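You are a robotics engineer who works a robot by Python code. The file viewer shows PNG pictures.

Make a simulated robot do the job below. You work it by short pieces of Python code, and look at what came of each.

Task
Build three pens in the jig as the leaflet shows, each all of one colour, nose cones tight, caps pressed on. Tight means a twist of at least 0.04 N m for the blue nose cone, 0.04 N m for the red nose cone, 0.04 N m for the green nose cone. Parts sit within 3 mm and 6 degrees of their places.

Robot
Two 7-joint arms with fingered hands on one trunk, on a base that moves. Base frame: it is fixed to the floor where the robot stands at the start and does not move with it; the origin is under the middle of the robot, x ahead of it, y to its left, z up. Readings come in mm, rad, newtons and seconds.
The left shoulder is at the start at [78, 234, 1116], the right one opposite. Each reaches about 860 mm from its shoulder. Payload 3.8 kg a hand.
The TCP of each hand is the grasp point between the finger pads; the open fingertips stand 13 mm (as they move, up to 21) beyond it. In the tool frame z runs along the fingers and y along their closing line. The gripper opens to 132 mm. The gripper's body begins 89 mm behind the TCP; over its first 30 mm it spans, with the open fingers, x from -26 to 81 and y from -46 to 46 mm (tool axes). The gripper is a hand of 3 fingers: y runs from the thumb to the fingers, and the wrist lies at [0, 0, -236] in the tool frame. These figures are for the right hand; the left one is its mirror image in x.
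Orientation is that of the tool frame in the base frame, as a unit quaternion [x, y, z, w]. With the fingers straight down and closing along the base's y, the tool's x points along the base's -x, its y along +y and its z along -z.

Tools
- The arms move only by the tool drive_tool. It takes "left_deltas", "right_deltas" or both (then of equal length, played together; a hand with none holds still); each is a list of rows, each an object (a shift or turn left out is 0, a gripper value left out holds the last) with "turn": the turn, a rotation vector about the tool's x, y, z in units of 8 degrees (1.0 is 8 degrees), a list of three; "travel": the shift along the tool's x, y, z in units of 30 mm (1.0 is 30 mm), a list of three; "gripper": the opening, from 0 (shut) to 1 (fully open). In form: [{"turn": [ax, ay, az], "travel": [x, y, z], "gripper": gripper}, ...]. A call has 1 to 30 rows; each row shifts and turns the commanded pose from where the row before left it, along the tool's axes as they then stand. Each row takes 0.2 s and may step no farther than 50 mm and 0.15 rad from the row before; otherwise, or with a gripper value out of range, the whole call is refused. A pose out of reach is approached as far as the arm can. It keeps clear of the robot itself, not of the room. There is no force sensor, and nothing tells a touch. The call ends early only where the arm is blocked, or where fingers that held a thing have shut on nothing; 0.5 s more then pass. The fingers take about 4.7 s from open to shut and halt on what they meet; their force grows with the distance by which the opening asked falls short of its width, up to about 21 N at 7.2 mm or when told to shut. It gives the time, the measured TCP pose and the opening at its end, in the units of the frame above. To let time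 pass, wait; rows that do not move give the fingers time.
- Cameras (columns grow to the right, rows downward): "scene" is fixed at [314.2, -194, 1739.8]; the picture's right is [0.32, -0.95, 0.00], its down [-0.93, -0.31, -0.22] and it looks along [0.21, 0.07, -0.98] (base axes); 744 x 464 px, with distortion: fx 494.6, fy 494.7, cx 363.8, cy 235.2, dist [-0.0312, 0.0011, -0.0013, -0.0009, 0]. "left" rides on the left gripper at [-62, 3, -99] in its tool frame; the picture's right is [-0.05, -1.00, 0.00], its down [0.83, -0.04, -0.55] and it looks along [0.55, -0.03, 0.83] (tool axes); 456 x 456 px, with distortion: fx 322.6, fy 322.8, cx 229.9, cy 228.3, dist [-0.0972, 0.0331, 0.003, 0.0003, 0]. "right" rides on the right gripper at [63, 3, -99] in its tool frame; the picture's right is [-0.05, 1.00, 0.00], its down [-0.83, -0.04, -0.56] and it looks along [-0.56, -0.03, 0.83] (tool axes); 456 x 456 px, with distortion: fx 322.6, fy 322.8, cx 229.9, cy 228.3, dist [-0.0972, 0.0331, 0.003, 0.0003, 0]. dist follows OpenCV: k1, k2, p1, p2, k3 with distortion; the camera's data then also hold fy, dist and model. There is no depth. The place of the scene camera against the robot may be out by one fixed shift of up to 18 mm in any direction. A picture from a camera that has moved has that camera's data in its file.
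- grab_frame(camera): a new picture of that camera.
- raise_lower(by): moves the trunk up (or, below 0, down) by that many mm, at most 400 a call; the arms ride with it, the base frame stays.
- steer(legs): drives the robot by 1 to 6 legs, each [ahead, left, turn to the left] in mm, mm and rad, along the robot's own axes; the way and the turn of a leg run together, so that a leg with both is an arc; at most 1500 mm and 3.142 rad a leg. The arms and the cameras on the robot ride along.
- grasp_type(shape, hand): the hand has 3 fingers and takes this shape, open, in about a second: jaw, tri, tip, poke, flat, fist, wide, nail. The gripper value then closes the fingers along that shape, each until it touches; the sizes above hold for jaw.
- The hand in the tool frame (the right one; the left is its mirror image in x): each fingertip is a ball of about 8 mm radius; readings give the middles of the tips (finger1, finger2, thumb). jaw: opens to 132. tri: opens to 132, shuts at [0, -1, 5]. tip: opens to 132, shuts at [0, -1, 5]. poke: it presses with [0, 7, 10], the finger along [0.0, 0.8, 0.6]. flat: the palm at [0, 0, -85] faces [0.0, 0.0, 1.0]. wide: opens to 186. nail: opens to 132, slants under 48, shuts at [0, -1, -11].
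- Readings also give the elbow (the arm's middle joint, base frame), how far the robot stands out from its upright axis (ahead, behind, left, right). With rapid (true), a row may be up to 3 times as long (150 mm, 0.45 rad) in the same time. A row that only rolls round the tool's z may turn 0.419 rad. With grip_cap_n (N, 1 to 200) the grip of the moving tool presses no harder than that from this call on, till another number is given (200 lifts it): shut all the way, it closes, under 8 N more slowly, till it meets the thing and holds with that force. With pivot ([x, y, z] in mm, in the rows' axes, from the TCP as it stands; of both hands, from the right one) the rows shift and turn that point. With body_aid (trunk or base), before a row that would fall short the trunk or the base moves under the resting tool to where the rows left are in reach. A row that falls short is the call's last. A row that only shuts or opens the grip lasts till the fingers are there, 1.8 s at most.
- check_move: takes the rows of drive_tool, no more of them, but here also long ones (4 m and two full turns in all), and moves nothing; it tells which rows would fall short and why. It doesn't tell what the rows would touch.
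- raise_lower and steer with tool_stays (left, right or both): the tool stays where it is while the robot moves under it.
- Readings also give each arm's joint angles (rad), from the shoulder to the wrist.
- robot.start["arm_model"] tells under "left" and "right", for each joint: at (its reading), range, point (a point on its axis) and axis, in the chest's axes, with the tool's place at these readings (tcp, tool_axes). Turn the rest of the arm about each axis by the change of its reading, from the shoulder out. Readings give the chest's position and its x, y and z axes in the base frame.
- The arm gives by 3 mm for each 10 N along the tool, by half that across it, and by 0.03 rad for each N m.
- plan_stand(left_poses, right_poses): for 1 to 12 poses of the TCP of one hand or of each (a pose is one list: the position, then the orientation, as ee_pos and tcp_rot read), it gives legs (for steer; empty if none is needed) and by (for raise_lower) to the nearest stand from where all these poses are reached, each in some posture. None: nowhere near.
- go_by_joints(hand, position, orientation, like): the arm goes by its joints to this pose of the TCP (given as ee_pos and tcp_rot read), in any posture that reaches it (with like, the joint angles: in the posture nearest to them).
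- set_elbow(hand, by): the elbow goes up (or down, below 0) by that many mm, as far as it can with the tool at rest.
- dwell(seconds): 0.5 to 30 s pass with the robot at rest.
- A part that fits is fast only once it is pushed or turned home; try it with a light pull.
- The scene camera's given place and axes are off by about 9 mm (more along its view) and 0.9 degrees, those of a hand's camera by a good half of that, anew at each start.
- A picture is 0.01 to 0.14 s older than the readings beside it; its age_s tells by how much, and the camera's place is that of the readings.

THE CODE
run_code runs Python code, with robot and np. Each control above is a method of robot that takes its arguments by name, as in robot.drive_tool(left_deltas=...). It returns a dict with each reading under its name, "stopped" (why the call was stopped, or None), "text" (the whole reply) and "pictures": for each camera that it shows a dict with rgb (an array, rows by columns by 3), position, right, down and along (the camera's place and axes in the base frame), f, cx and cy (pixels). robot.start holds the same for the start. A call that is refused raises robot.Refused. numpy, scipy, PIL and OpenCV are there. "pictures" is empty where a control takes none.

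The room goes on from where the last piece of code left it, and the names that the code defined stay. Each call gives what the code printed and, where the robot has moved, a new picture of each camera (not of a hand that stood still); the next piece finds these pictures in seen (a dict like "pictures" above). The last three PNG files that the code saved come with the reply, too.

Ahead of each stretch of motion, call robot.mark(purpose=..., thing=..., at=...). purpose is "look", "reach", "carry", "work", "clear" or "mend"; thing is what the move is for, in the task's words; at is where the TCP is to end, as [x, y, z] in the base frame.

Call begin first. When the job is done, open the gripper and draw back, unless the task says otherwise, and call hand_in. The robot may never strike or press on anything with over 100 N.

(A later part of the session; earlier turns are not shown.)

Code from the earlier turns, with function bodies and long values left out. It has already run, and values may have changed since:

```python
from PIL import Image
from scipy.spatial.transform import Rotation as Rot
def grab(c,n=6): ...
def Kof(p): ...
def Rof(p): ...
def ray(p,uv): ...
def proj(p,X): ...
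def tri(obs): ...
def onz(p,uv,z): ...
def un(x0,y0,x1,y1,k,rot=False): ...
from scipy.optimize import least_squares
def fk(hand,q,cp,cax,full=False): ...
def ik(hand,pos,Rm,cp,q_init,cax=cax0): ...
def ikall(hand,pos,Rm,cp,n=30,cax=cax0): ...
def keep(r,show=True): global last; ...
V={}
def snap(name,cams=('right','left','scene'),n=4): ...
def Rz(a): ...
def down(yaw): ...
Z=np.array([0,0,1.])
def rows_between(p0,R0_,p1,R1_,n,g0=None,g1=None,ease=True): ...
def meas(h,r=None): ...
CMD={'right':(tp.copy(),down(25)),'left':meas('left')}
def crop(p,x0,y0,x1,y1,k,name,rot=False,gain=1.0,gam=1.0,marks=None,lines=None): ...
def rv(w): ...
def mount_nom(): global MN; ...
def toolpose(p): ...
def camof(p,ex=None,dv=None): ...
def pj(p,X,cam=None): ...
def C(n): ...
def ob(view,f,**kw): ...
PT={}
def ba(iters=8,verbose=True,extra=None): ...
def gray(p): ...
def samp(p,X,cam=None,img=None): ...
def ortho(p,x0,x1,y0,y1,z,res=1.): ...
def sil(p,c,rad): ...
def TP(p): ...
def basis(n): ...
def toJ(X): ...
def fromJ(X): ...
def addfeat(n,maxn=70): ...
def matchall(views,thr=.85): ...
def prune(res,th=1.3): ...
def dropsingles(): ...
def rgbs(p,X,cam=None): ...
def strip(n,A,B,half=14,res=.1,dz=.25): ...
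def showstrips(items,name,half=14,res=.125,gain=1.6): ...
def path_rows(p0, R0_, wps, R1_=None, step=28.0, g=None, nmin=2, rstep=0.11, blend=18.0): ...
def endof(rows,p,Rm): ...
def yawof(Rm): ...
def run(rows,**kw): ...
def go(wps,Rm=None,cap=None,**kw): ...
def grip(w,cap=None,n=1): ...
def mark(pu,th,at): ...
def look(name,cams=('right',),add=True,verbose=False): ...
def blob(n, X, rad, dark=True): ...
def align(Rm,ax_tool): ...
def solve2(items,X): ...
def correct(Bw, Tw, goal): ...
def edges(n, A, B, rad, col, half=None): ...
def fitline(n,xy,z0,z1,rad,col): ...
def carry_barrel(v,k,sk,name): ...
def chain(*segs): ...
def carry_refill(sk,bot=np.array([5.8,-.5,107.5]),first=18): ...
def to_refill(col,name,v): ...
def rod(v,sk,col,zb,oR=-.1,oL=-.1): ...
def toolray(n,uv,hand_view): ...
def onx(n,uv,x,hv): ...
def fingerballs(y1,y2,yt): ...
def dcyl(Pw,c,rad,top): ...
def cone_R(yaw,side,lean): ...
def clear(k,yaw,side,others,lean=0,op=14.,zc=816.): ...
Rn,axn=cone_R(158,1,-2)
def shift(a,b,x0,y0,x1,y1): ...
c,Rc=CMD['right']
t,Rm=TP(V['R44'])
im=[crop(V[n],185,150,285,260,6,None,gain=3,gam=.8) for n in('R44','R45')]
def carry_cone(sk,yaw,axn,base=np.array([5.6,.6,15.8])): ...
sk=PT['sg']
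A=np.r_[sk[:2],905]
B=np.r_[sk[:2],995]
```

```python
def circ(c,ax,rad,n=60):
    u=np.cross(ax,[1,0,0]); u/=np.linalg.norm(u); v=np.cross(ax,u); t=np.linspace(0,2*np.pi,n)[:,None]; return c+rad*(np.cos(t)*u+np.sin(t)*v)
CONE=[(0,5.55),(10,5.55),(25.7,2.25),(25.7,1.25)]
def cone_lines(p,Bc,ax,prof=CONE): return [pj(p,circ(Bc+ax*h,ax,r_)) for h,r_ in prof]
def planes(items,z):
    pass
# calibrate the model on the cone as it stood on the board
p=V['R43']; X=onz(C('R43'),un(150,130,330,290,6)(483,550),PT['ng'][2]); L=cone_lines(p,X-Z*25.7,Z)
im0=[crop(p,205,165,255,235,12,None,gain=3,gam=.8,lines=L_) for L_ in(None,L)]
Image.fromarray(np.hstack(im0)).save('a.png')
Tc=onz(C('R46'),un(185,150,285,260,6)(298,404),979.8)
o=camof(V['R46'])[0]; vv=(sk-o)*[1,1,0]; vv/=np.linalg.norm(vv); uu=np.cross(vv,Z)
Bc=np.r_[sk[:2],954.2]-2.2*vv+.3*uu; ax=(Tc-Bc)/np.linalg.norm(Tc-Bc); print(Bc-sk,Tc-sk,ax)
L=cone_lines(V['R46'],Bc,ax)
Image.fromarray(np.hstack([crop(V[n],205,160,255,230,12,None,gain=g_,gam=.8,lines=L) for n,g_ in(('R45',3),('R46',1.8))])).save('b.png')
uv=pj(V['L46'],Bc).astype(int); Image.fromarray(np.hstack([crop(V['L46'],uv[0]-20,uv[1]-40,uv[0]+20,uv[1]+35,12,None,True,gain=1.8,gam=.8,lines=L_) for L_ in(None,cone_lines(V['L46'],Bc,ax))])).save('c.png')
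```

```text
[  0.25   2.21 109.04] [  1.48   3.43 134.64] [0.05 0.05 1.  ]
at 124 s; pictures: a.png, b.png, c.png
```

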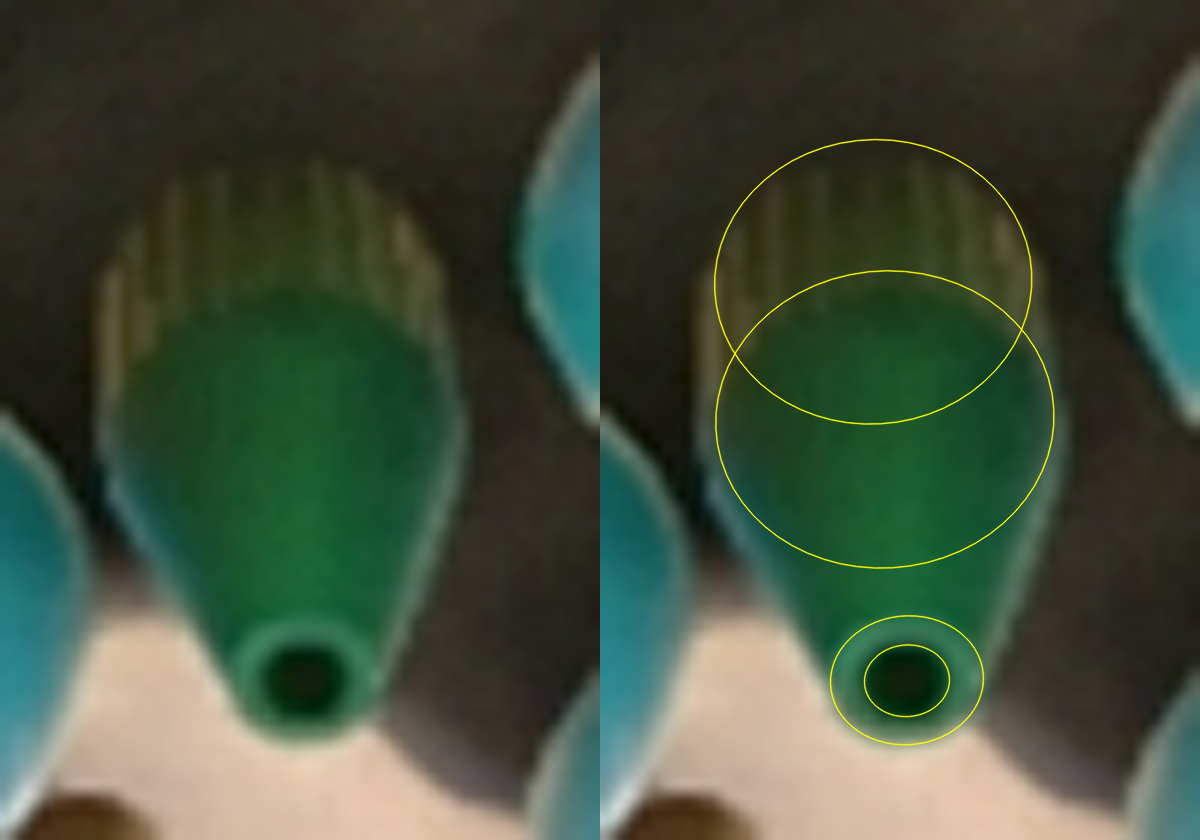

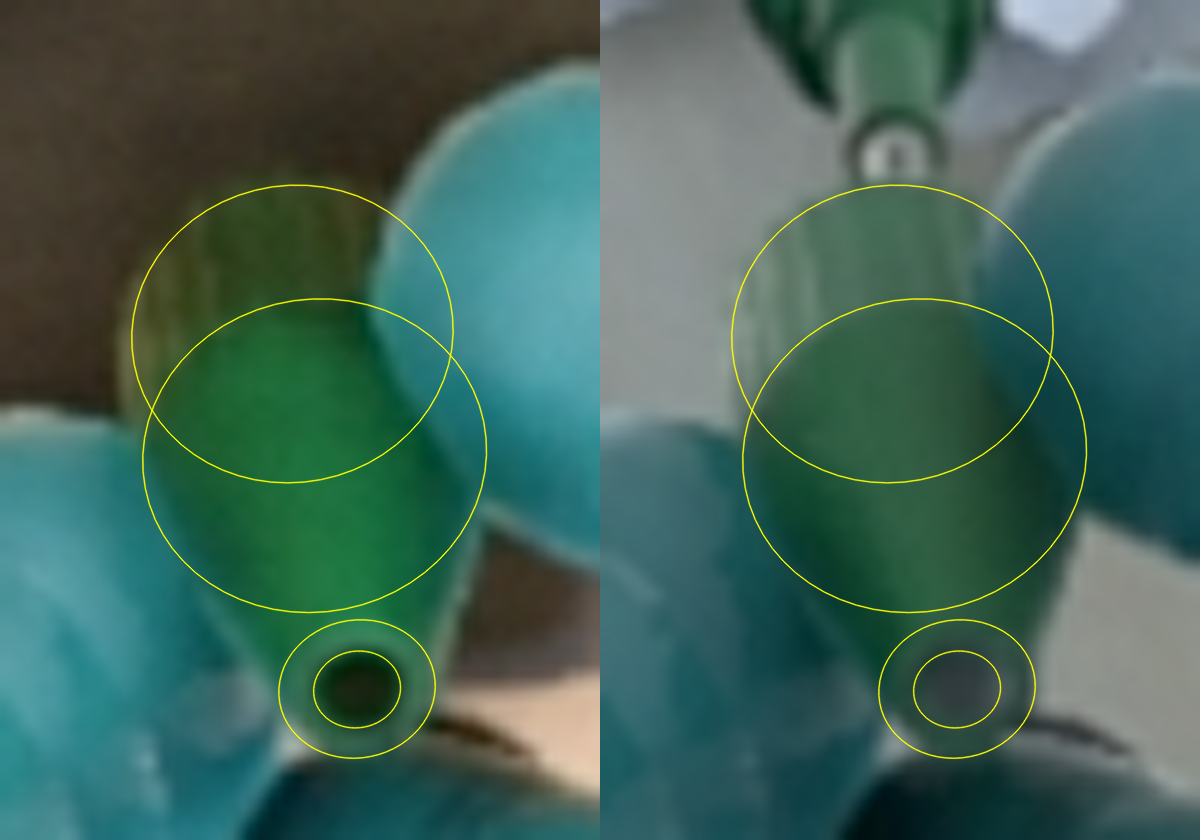

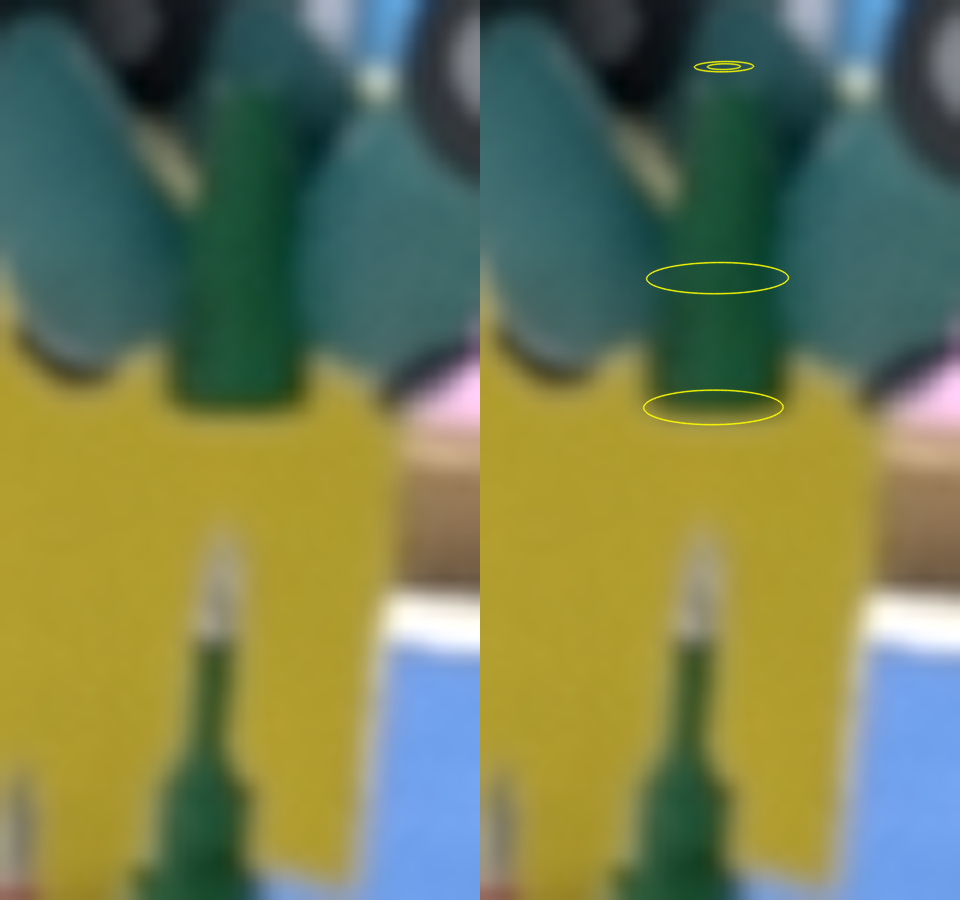

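```python
CONE=[(0,5.85),(10.2,5.85),(24,2.25),(24,1.25)]
def dist_poly(L,q):
    a=L[:-1];d=L[1:]-a; u=np.clip(((q-a)*d).sum(1)/(d*d).sum(1),0,1); e=np.linalg.norm(a+u[:,None]*d-q,axis=1); i=e.argmin()
    return e[i]*np.sign(d[i,0]*(q-a[i])[1]-d[i,1]*(q-a[i])[0])
def fit_cone(v,B0,top,base,kink,zb,latL=None):
    p=V['R'+v]; cam=camof(p)
    def f(x):
        Bc=x[:3]; ax=np.r_[x[3:],1]; ax/=np.linalg.norm(ax)
        L0_=pj(p,circ(Bc,ax,5.85),cam); L1_=pj(p,circ(Bc+10.2*ax,ax,5.85),cam)
        r_=list((pj(p,Bc+24*ax,cam)-top)/.2)+[dist_poly(L0_,q)/.5 for q in base]+[dist_poly(L1_,q)/.6 for q in kink]+[(Bc[2]-zb)/.2]
        if latL is not None:
            u=np.cross(B0-camof(V['L'+v])[0],Z); u/=np.linalg.norm(u); r_.append(((Bc-B0)@u-latL)/.3)
        return np.array(r_)
    o=least_squares(f,np.r_[B0[:2],zb,0,0],x_scale=[1,1,1,.04,.04]); ax=np.r_[o.x[3:],1]; print('  res',o.fun)
    return o.x[:3],ax/np.linalg.norm(ax)
fz=un(205,165,255,235,12); b_,a_=fit_cone('43',PT['ng'],fz(304,680),[fz(280,157),fz(100,290),fz(440,275),fz(170,183),fz(380,188)],[fz(285,290),fz(170,325),fz(400,322)],PT['ng'][2]-24); print('standing',b_-PT['ng'],a_)
fz=un(205,160,255,230,12)
Bc,ax=fit_cone('46',sk,fz(357,689),[fz(290,174),fz(119,335),fz(175,212)],[fz(310,308),fz(200,343)],954.6,-.6); print(Bc-sk,ax)
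L=cone_lines(V['R46'],Bc,ax,CONE)
Image.fromarray(np.hstack([crop(V[n],205,160,255,230,12,None,gain=g_,gam=.8,lines=L) for n,g_ in(('R45',3),('R46',1.8))])).save('b.png')
pen=onz(C('R46'),fz(294,160),935.1); print('pen',pen-sk)
```

```text
res [ 0.   -0.03 -0.57  0.45  0.58  0.25 -0.02 -0.12  0.19  0.29  0.05]
standing [  0.65   0.08 -23.99] [ 0. -0.  1.]
  res [-0.    0.08  0.1  -0.57  0.49 -0.58  0.04 -0.11 -0.5 ]
[  0.14   2.61 109.42] [0.05 0.   1.  ]
pen [ 0.43  0.1  89.94]
at 124 s; pictures: b.png
```

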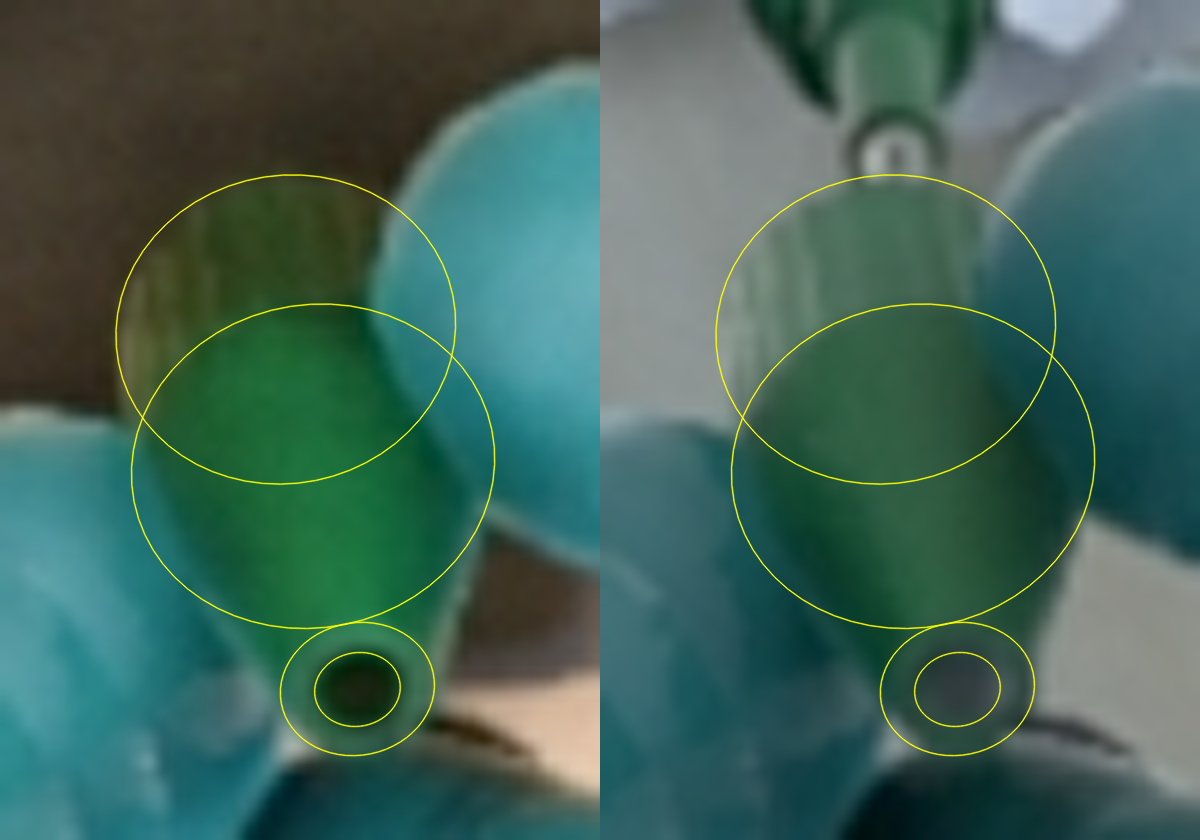

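```python
t,Rm=TP(V['R46']); HB=Rm.T@(Bc-t); HA=Rm.T@ax; print(HB,HA)
p1,R1_=correct(Bc,Bc+24*ax,np.r_[pen[:2],947])
run(chain((p1,R1_,dict(nmin=3)),(p1-[0,0,20],None,dict(step=4))))
look('47',('right','left'),add=False); t,Rm=TP(V['R47']); print('base',t+Rm@HB-np.r_[pen[:2],0],Rm@HA)
A=np.r_[pen[:2],890];B=np.r_[pen[:2],965]
showstrips([('R47',A,B),('L47',A,B)],'a.png',half=20,res=.08)
```

```text
[ 6.71  0.13 13.81] [ 0.01  0.1  -1.  ]
t 125.8 stop None cmd [ 450.02 -181.28  940.05] err [1.48 0.38 0.25] rot [1.54 2.77 0.16] w 2.2 q [1.909, 1.689, -1.34, 2.334, -1.414, 1.44, -1.78]
R47 n 15 tcp [ 451.07 -180.84  941.  ] z [ 97.15 -21.81] yaw -106.08 dv [-0.47  0.24 -0.1   0.45  0.67 -0.23]
L47 n 51 tcp [411.12  61.64 958.04] z [ 134.14 -369.27] yaw 110.0 dv [ 0.08  0.01 -0.23  0.83 -0.03 -0.02]
EXr [ 2.75  0.93 -7.28  3.21 -8.34 -1.49] tz 800.63
base [  0.7   -0.86 927.31] [0. 0. 1.]
at 126 s; pictures: scene, right, a.png
```

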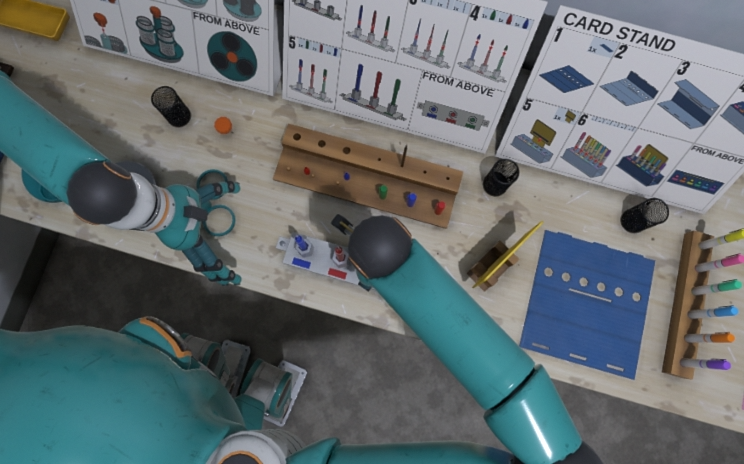

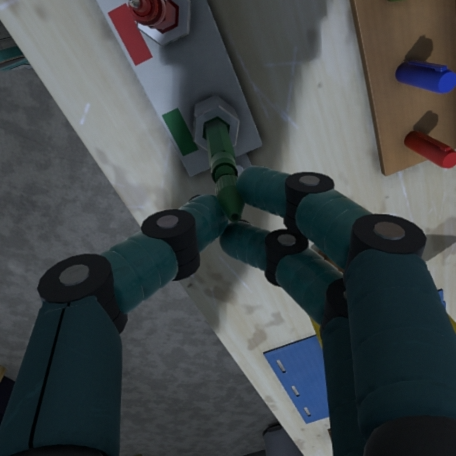

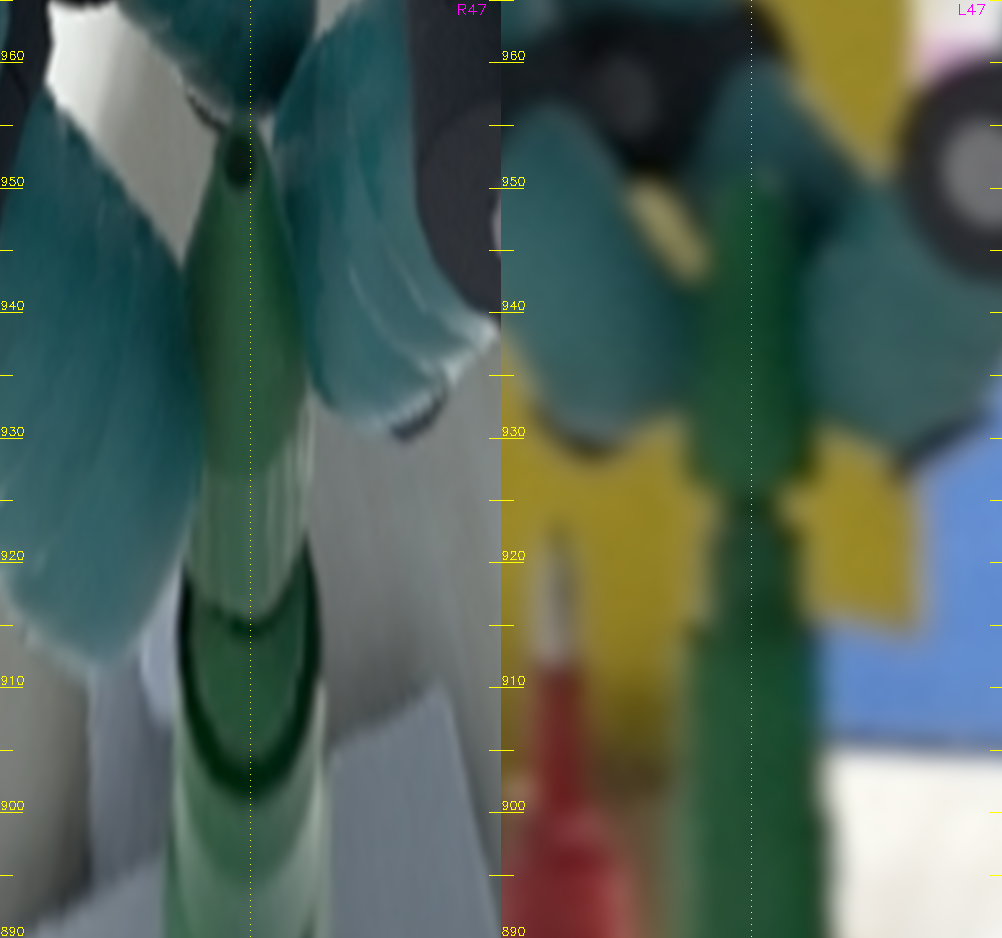

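```python
def state(v,sk_xy,z0=895,z1=960,cams=('right','left')):
    look(v,cams,add=False); t,Rm=TP(V['R'+v]); print('base by hand',t+Rm@HB-np.r_[sk_xy[:2],0],'cmd base',CMD['right'][0]+CMD['right'][1]@HB-np.r_[sk_xy[:2],0],last['right_fingertips'])
    showstrips([(c_[0].upper()+v,np.r_[sk_xy[:2],z0],np.r_[sk_xy[:2],z1]) for c_ in cams],'a.png',half=18,res=.08)
c=CMD['right'][0]
run(chain((c+[-.6,.7,-1],None,dict(nmin=1)),(c+[-.6,.7,-7],None,dict(step=1.5))))
state('48',pen)
```

```text
t 127.3 stop None cmd [ 449.42 -180.58  933.05] err [ 0.68 -0.22  3.15] rot [ 2.89  1.16 -2.56] w 0.9 q [1.983, 1.693, -1.431, 2.342, -1.421, 1.412, -1.775]
R48 n 15 tcp [ 450.63 -180.03  936.33] z [ 98.87 -19.78] yaw -106.11 dv [-0.29  0.19 -0.1   0.32  0.44  0.15]
L48 n 49 tcp [411.02  61.78 957.95] z [ 134.19 -369.3 ] yaw 110.0 dv [ 0.11 -0.   -0.21  0.79 -0.04  0.04]
EXr [ 2.75  0.88 -7.24  3.22 -8.33 -1.63] tz 800.58
base by hand [  0.29  -0.03 922.66] cmd base [ -0.92  -0.63 919.35] [[11.5, 9.9, 4.6], [-12.4, 2.9, 2.2], [-0.7, -10.0, 4.6]]
at 127 s; pictures: scene, right, a.png
```

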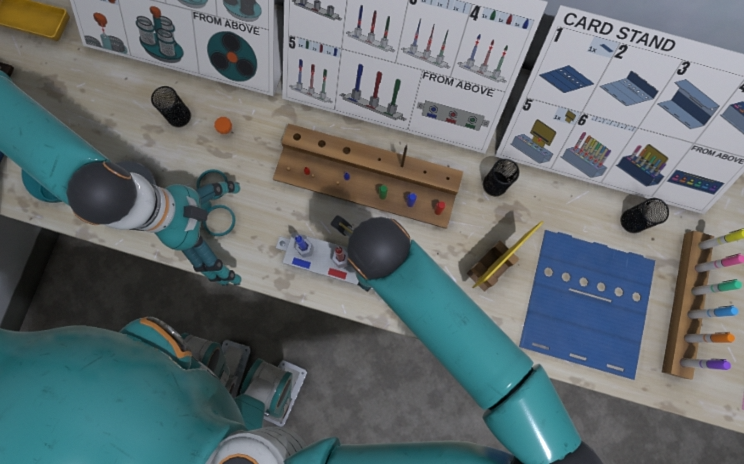

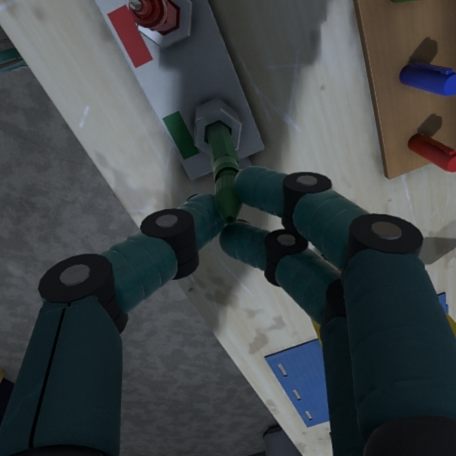

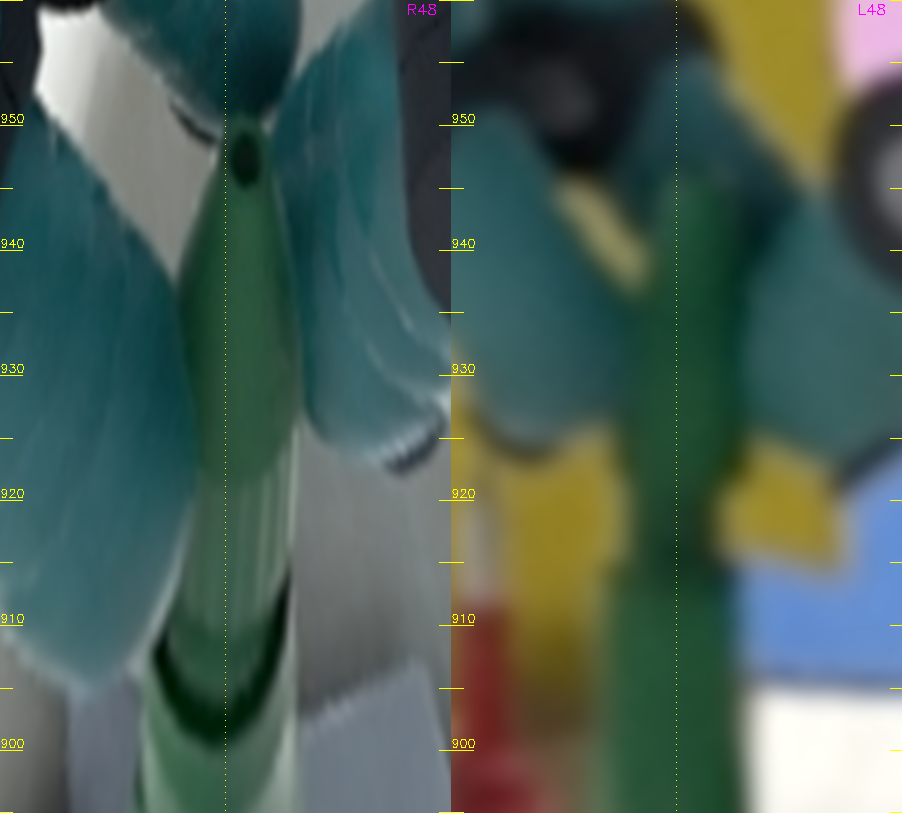

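```python
c=CMD['right'][0]
go(c+[0,0,2.8],nmin=2)
state('49',pen)
Image.fromarray(np.hstack([crop(V[n],200,135,255,230,9,None,gain=2,gam=.8) for n in('R47','R48','R49')])).save('b.png')
```

```text
t 127.9 stop None cmd [ 449.42 -180.58  935.85] err [0.38 0.48 1.55] rot [ 4.48  2.36 -2.5 ] w 0.8 q [1.983, 1.695, -1.429, 2.34, -1.417, 1.414, -1.778]
R49 n 14 tcp [ 450.61 -180.51  937.04] z [ 98.61 -20.18] yaw -106.1 dv [ 0.32  0.14 -0.26  0.66 -0.47  0.76]
L49 n 50 tcp [411.01  61.68 957.84] z [ 133.95 -369.23] yaw 110.01 dv [ 0.06 -0.01 -0.25  0.79  0.04  0.06]
EXr [ 2.78  0.91 -7.28  3.27 -8.36 -1.56] tz 800.61
base by hand [  0.27  -0.51 923.37] cmd base [ -0.92  -0.63 922.15] [[11.5, 9.9, 4.6], [-12.4, 2.9, 2.2], [-0.7, -10.0, 4.6]]
at 128 s; pictures: scene, a.png, b.png
```

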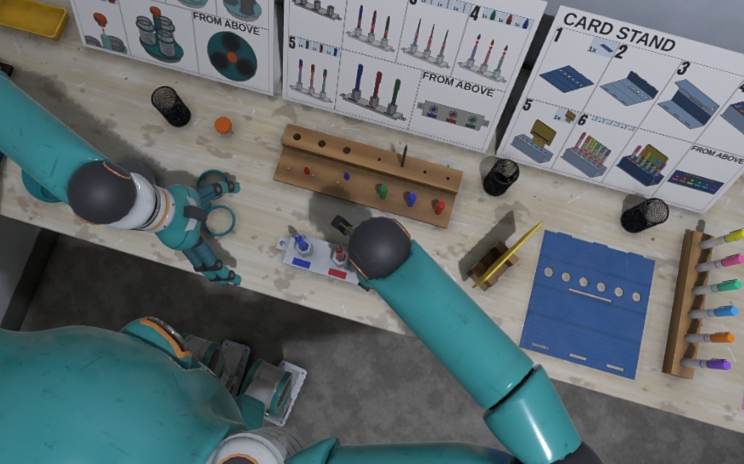

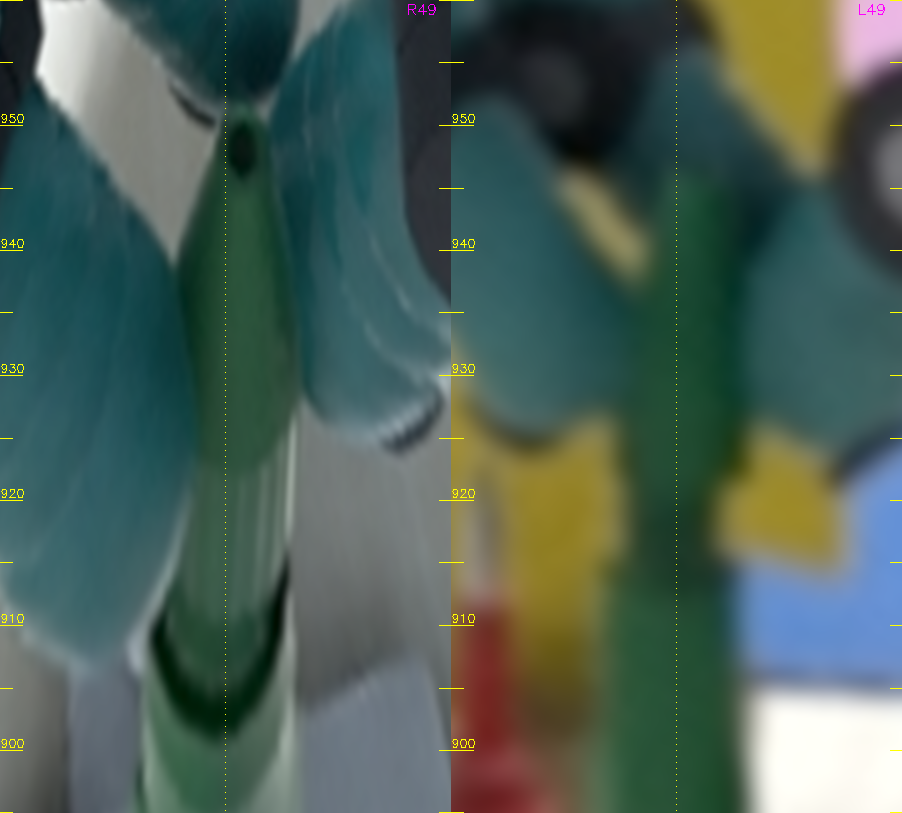

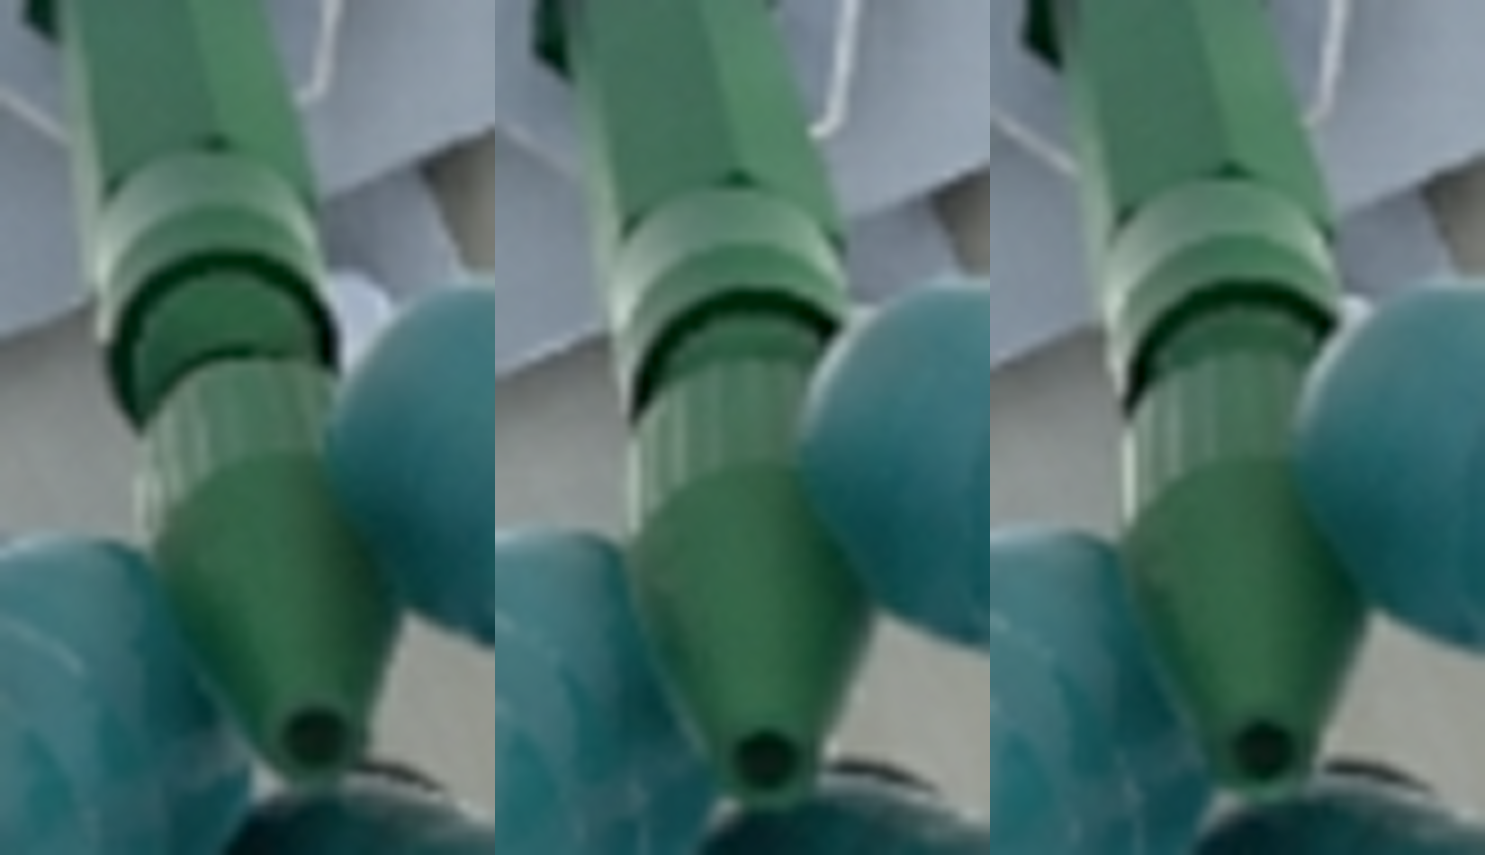

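```python
def fit_ring(n,pts,z,rad=None):
    X=np.array([onz(C(n),q,z)[:2] for q in pts])
    o=least_squares(lambda x:np.linalg.norm(X-x[:2],axis=1)-(rad or x[2]),np.r_[pen[:2],5.5]); return np.r_[o.x[:2],z],o.x[2],o.fun
fz=un(200,135,255,230,9)
c47=fit_ring('R47',[fz(*q) for q in((225,249),(150,275),(108,355),(125,415),(300,278),(338,345))],914.5); print(c47[0]-pen,c47[1:])
c49=fit_ring('R49',[fz(*q) for q in((245,279),(170,310),(134,395),(320,303),(345,330))],914.5,c47[1]); print(c49[0]-pen,c49[1:])
b47,a47=fit_cone('47',pen,fz(316,737),[fz(260,355),fz(180,381),fz(135,470)],[fz(270,452),fz(190,485)],927.3); print(b47-pen,a47)
Bc,ax=fit_cone('49',pen,fz(273,750),[fz(245,356),fz(180,375),fz(131,470)],[fz(250,461),fz(175,487)],923.2); print(Bc-pen,ax)
Ls=cone_lines(V['R49'],Bc,ax,CONE)+[pj(V['R49'],circ(c49[0]+[0,0,h],Z,r_)) for h,r_ in((0,c47[1]),)]
Image.fromarray(np.hstack([crop(V['R49'],200,150,255,230,12,None,gain=2,gam=.8,lines=L_) for L_ in(None,Ls)])).save('b.png')
showstrips([(n,np.r_[PT[k][:2],895],np.r_[PT[k][:2],935]) for n,k in(('L10','sb'),('R19','sg'),('R26','sg'),('R14','sr'))],'a.png',half=9,res=.05)
```

```text
[  0.03  -0.37 -20.6 ] (np.float64(5.689268049702763), array([ 0.04,  0.03, -0.01, -0.01, -0.09,  0.06]))
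[  0.46  -0.3  -20.6 ] (np.float64(5.5), array([ 0.1 ,  0.03, -0.17, -0.06, -0.13]))
  res [-0.01  0.03 -0.21  0.45 -0.29 -0.28  0.07 -0.01]
[ 0.73 -0.82 -7.8 ] [0.   0.01 1.  ]
  res [ 0.02  0.16 -0.18  0.71 -0.27 -0.79 -0.19 -0.04]
[  0.13  -0.34 -11.91] [-0.06  0.    1.  ]
at 128 s; pictures: b.png, a.png
```

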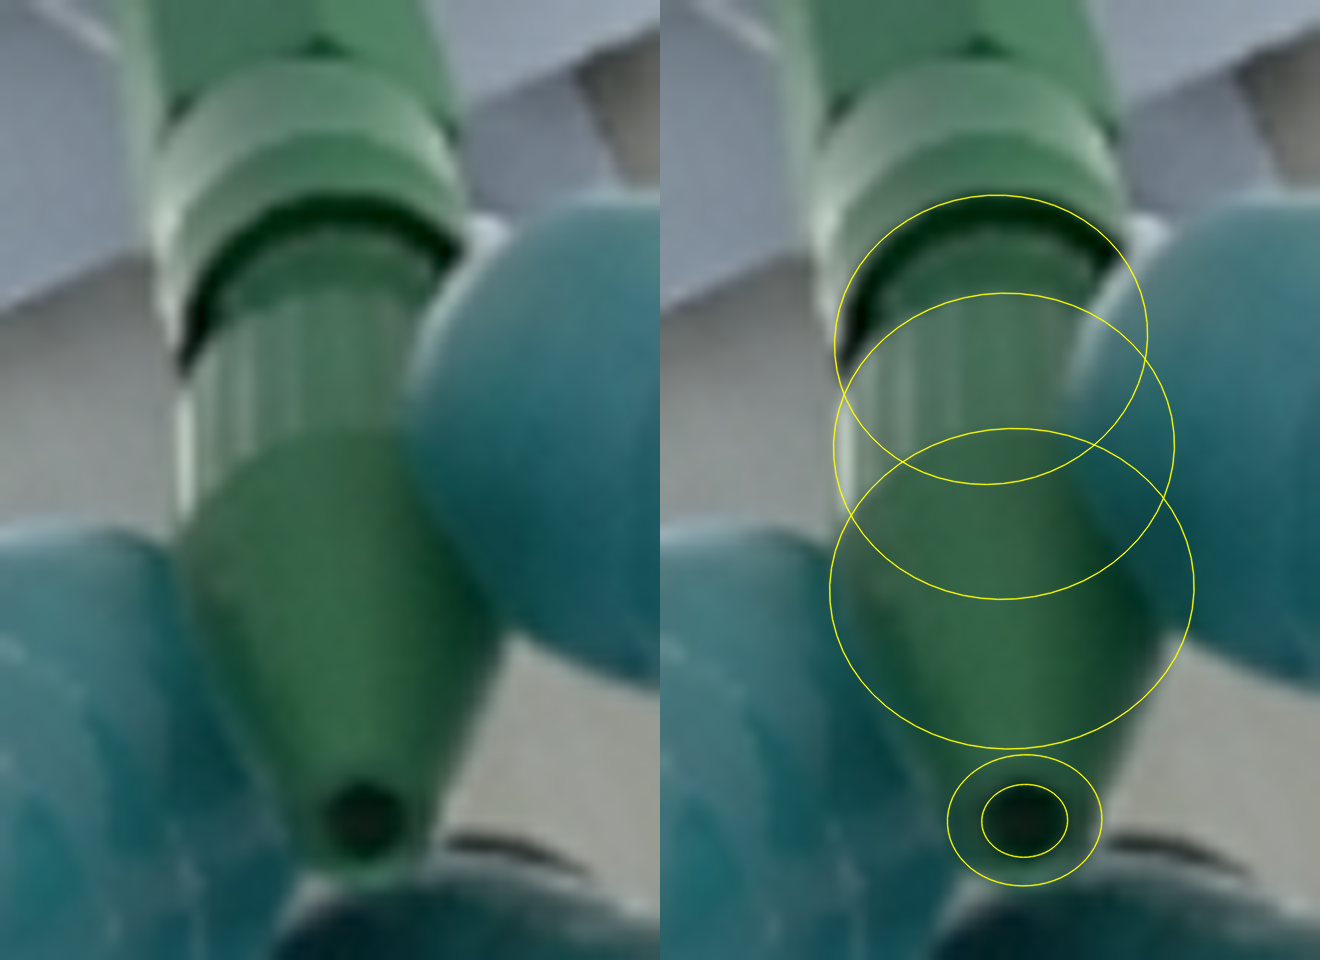

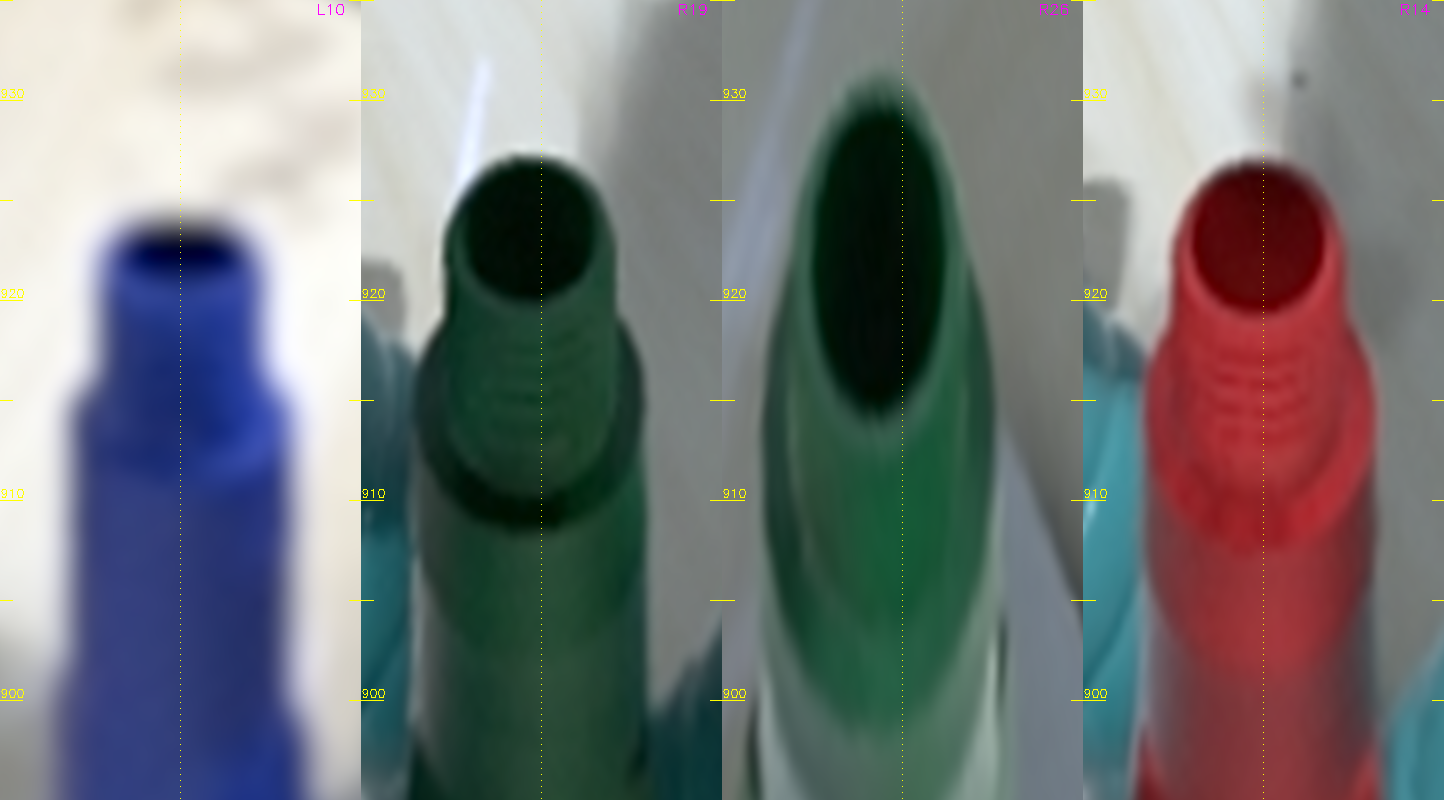

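```python
t,Rm=TP(V['R49']); HB=Rm.T@(Bc-t); HA=Rm.T@ax; print(HB,HA)
p1,R1_=correct(Bc,Bc+24*ax,np.r_[pen[:2]+[.3,-.3],923.6])
go(p1,R1_,nmin=3)
state('50',pen)
Image.fromarray(np.hstack([crop(V[n],200,135,255,230,9,None,gain=2,gam=.8) for n in('R50',)])).save('b.png')
```

```text
[ 6.83 -0.07 13.97] [-0.01  0.04 -1.  ]
t 128.7 stop None cmd [ 450.42 -180.56  936.51] err [0.98 0.26 0.79] rot [ 1.46 -3.8  -1.74] w 0.8 q [1.983, 1.663, -1.429, 2.286, -1.367, 1.449, -1.808]
R50 n 17 tcp [ 451.77 -179.77  937.27] z [ 38.82 -21.42] yaw -106.07 dv [ 0.3  -0.13  0.18 -0.08 -0.2   0.49]
L50 n 54 tcp [411.18  61.65 958.09] z [ 134.29 -369.09] yaw 109.99 dv [ 0.07  0.01 -0.15  0.89 -0.12  0.03]
EXr [ 2.78  0.95 -7.42  3.28 -8.39 -1.53] tz 800.75
base by hand [  0.45   0.38 923.24] cmd base [ -0.97  -0.42 922.46] [[11.5, 9.9, 4.6], [-12.4, 2.9, 2.2], [-0.7, -10.0, 4.6]]
at 129 s; pictures: scene, right, a.png, b.png
```

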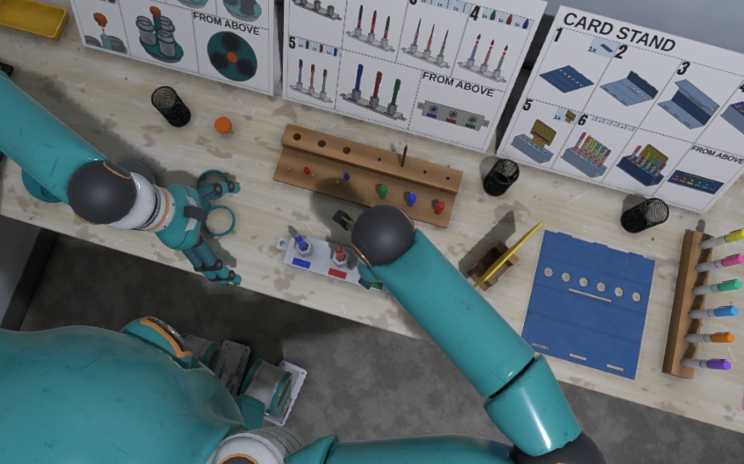

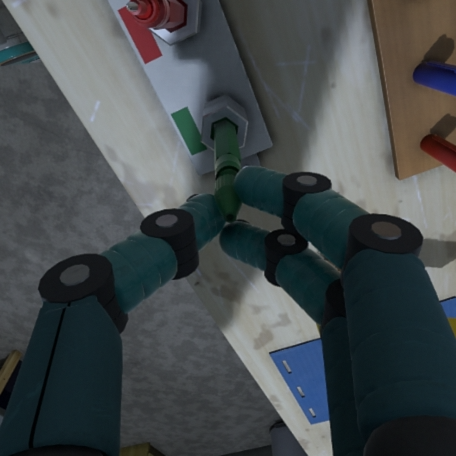

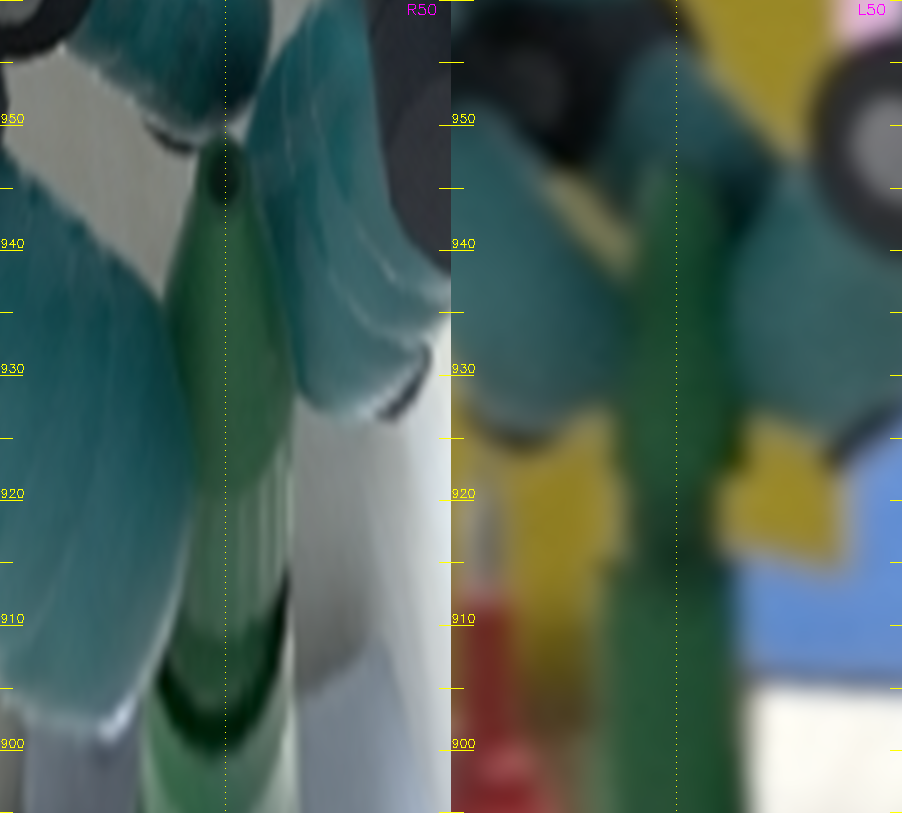

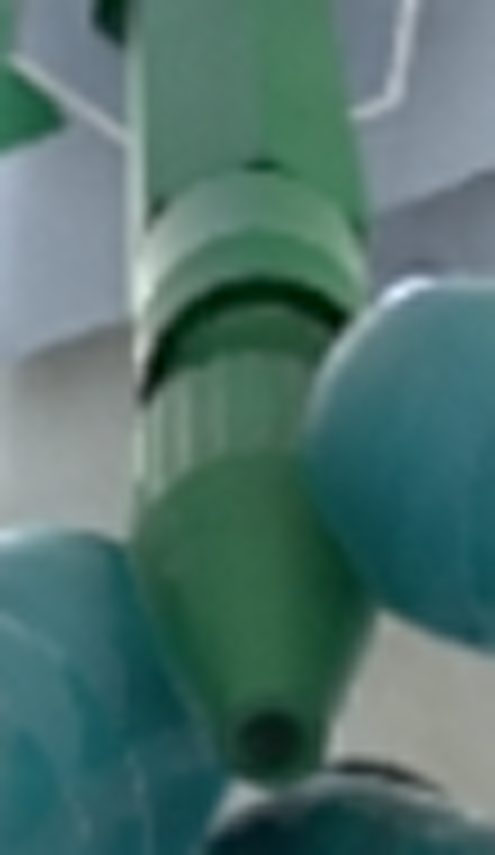

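```python
def turn_rows(deg,dz=0.,dxy=(0,0),start=None,g=None,rs=8.):
    p0,R0_=start or CMD['right']; piv=p0+R0_@HB; n=int(np.ceil(abs(deg)/rs)); out=[]; pp,Rp=p0,R0_
    for i in range(1,n+1):
        u=i/n; Rn=Rz(-deg*u)@R0_; p=piv+np.r_[dxy,dz]*u-Rn@HB
        row={'travel':list(map(float,Rp.T@(p-pp)/30)),'turn':list(map(float,np.degrees(Rot.from_matrix(Rp.T@Rn).as_rotvec())/8))}
        if g is not None: row['gripper']=g/132
        out.append(row); pp,Rp=p,Rn
    return out
def zoom(ns,name='b.png',k=9,gain=2): Image.fromarray(np.hstack([crop(V[n],200,135,255,240,k,None,gain=gain,gam=.8) for n in ns])).save(name)
mark('work','green nose cone',CMD['right'][0]-[0,0,8])
run(turn_rows(60,-1.6))
state('51',pen); zoom(['R50','R51'])
```

```text
t 130.7 stop None cmd [ 446.14 -175.43  934.91] err [ 0.66 -0.07 -0.21] rot [-1.63  2.62  0.28] w 1.6 q [2.004, 1.623, -1.457, 2.272, -1.346, 1.478, -0.74]
R51 n 6 tcp [ 447.24 -175.13  935.39] z [ -3.39 -42.2 ] yaw -166.12 dv [-0.22  0.02 -0.14 -0.07  0.14 -0.38]
L51 n 55 tcp [411.14  61.73 958.05] z [ 134.3  -369.32] yaw 110.0 dv [ 0.08 -0.   -0.09  0.71 -0.16  0.07]
EXr [ 2.76  0.93 -7.34  3.28 -8.36 -1.55] tz 800.69
base by hand [  0.12  -0.15 921.34] cmd base [ -0.97  -0.42 920.86] [[12.0, 10.4, 6.3], [-12.4, 2.9, 2.2], [-0.7, -10.0, 4.6]]
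at 131 s; pictures: scene, right, a.png, b.png
```

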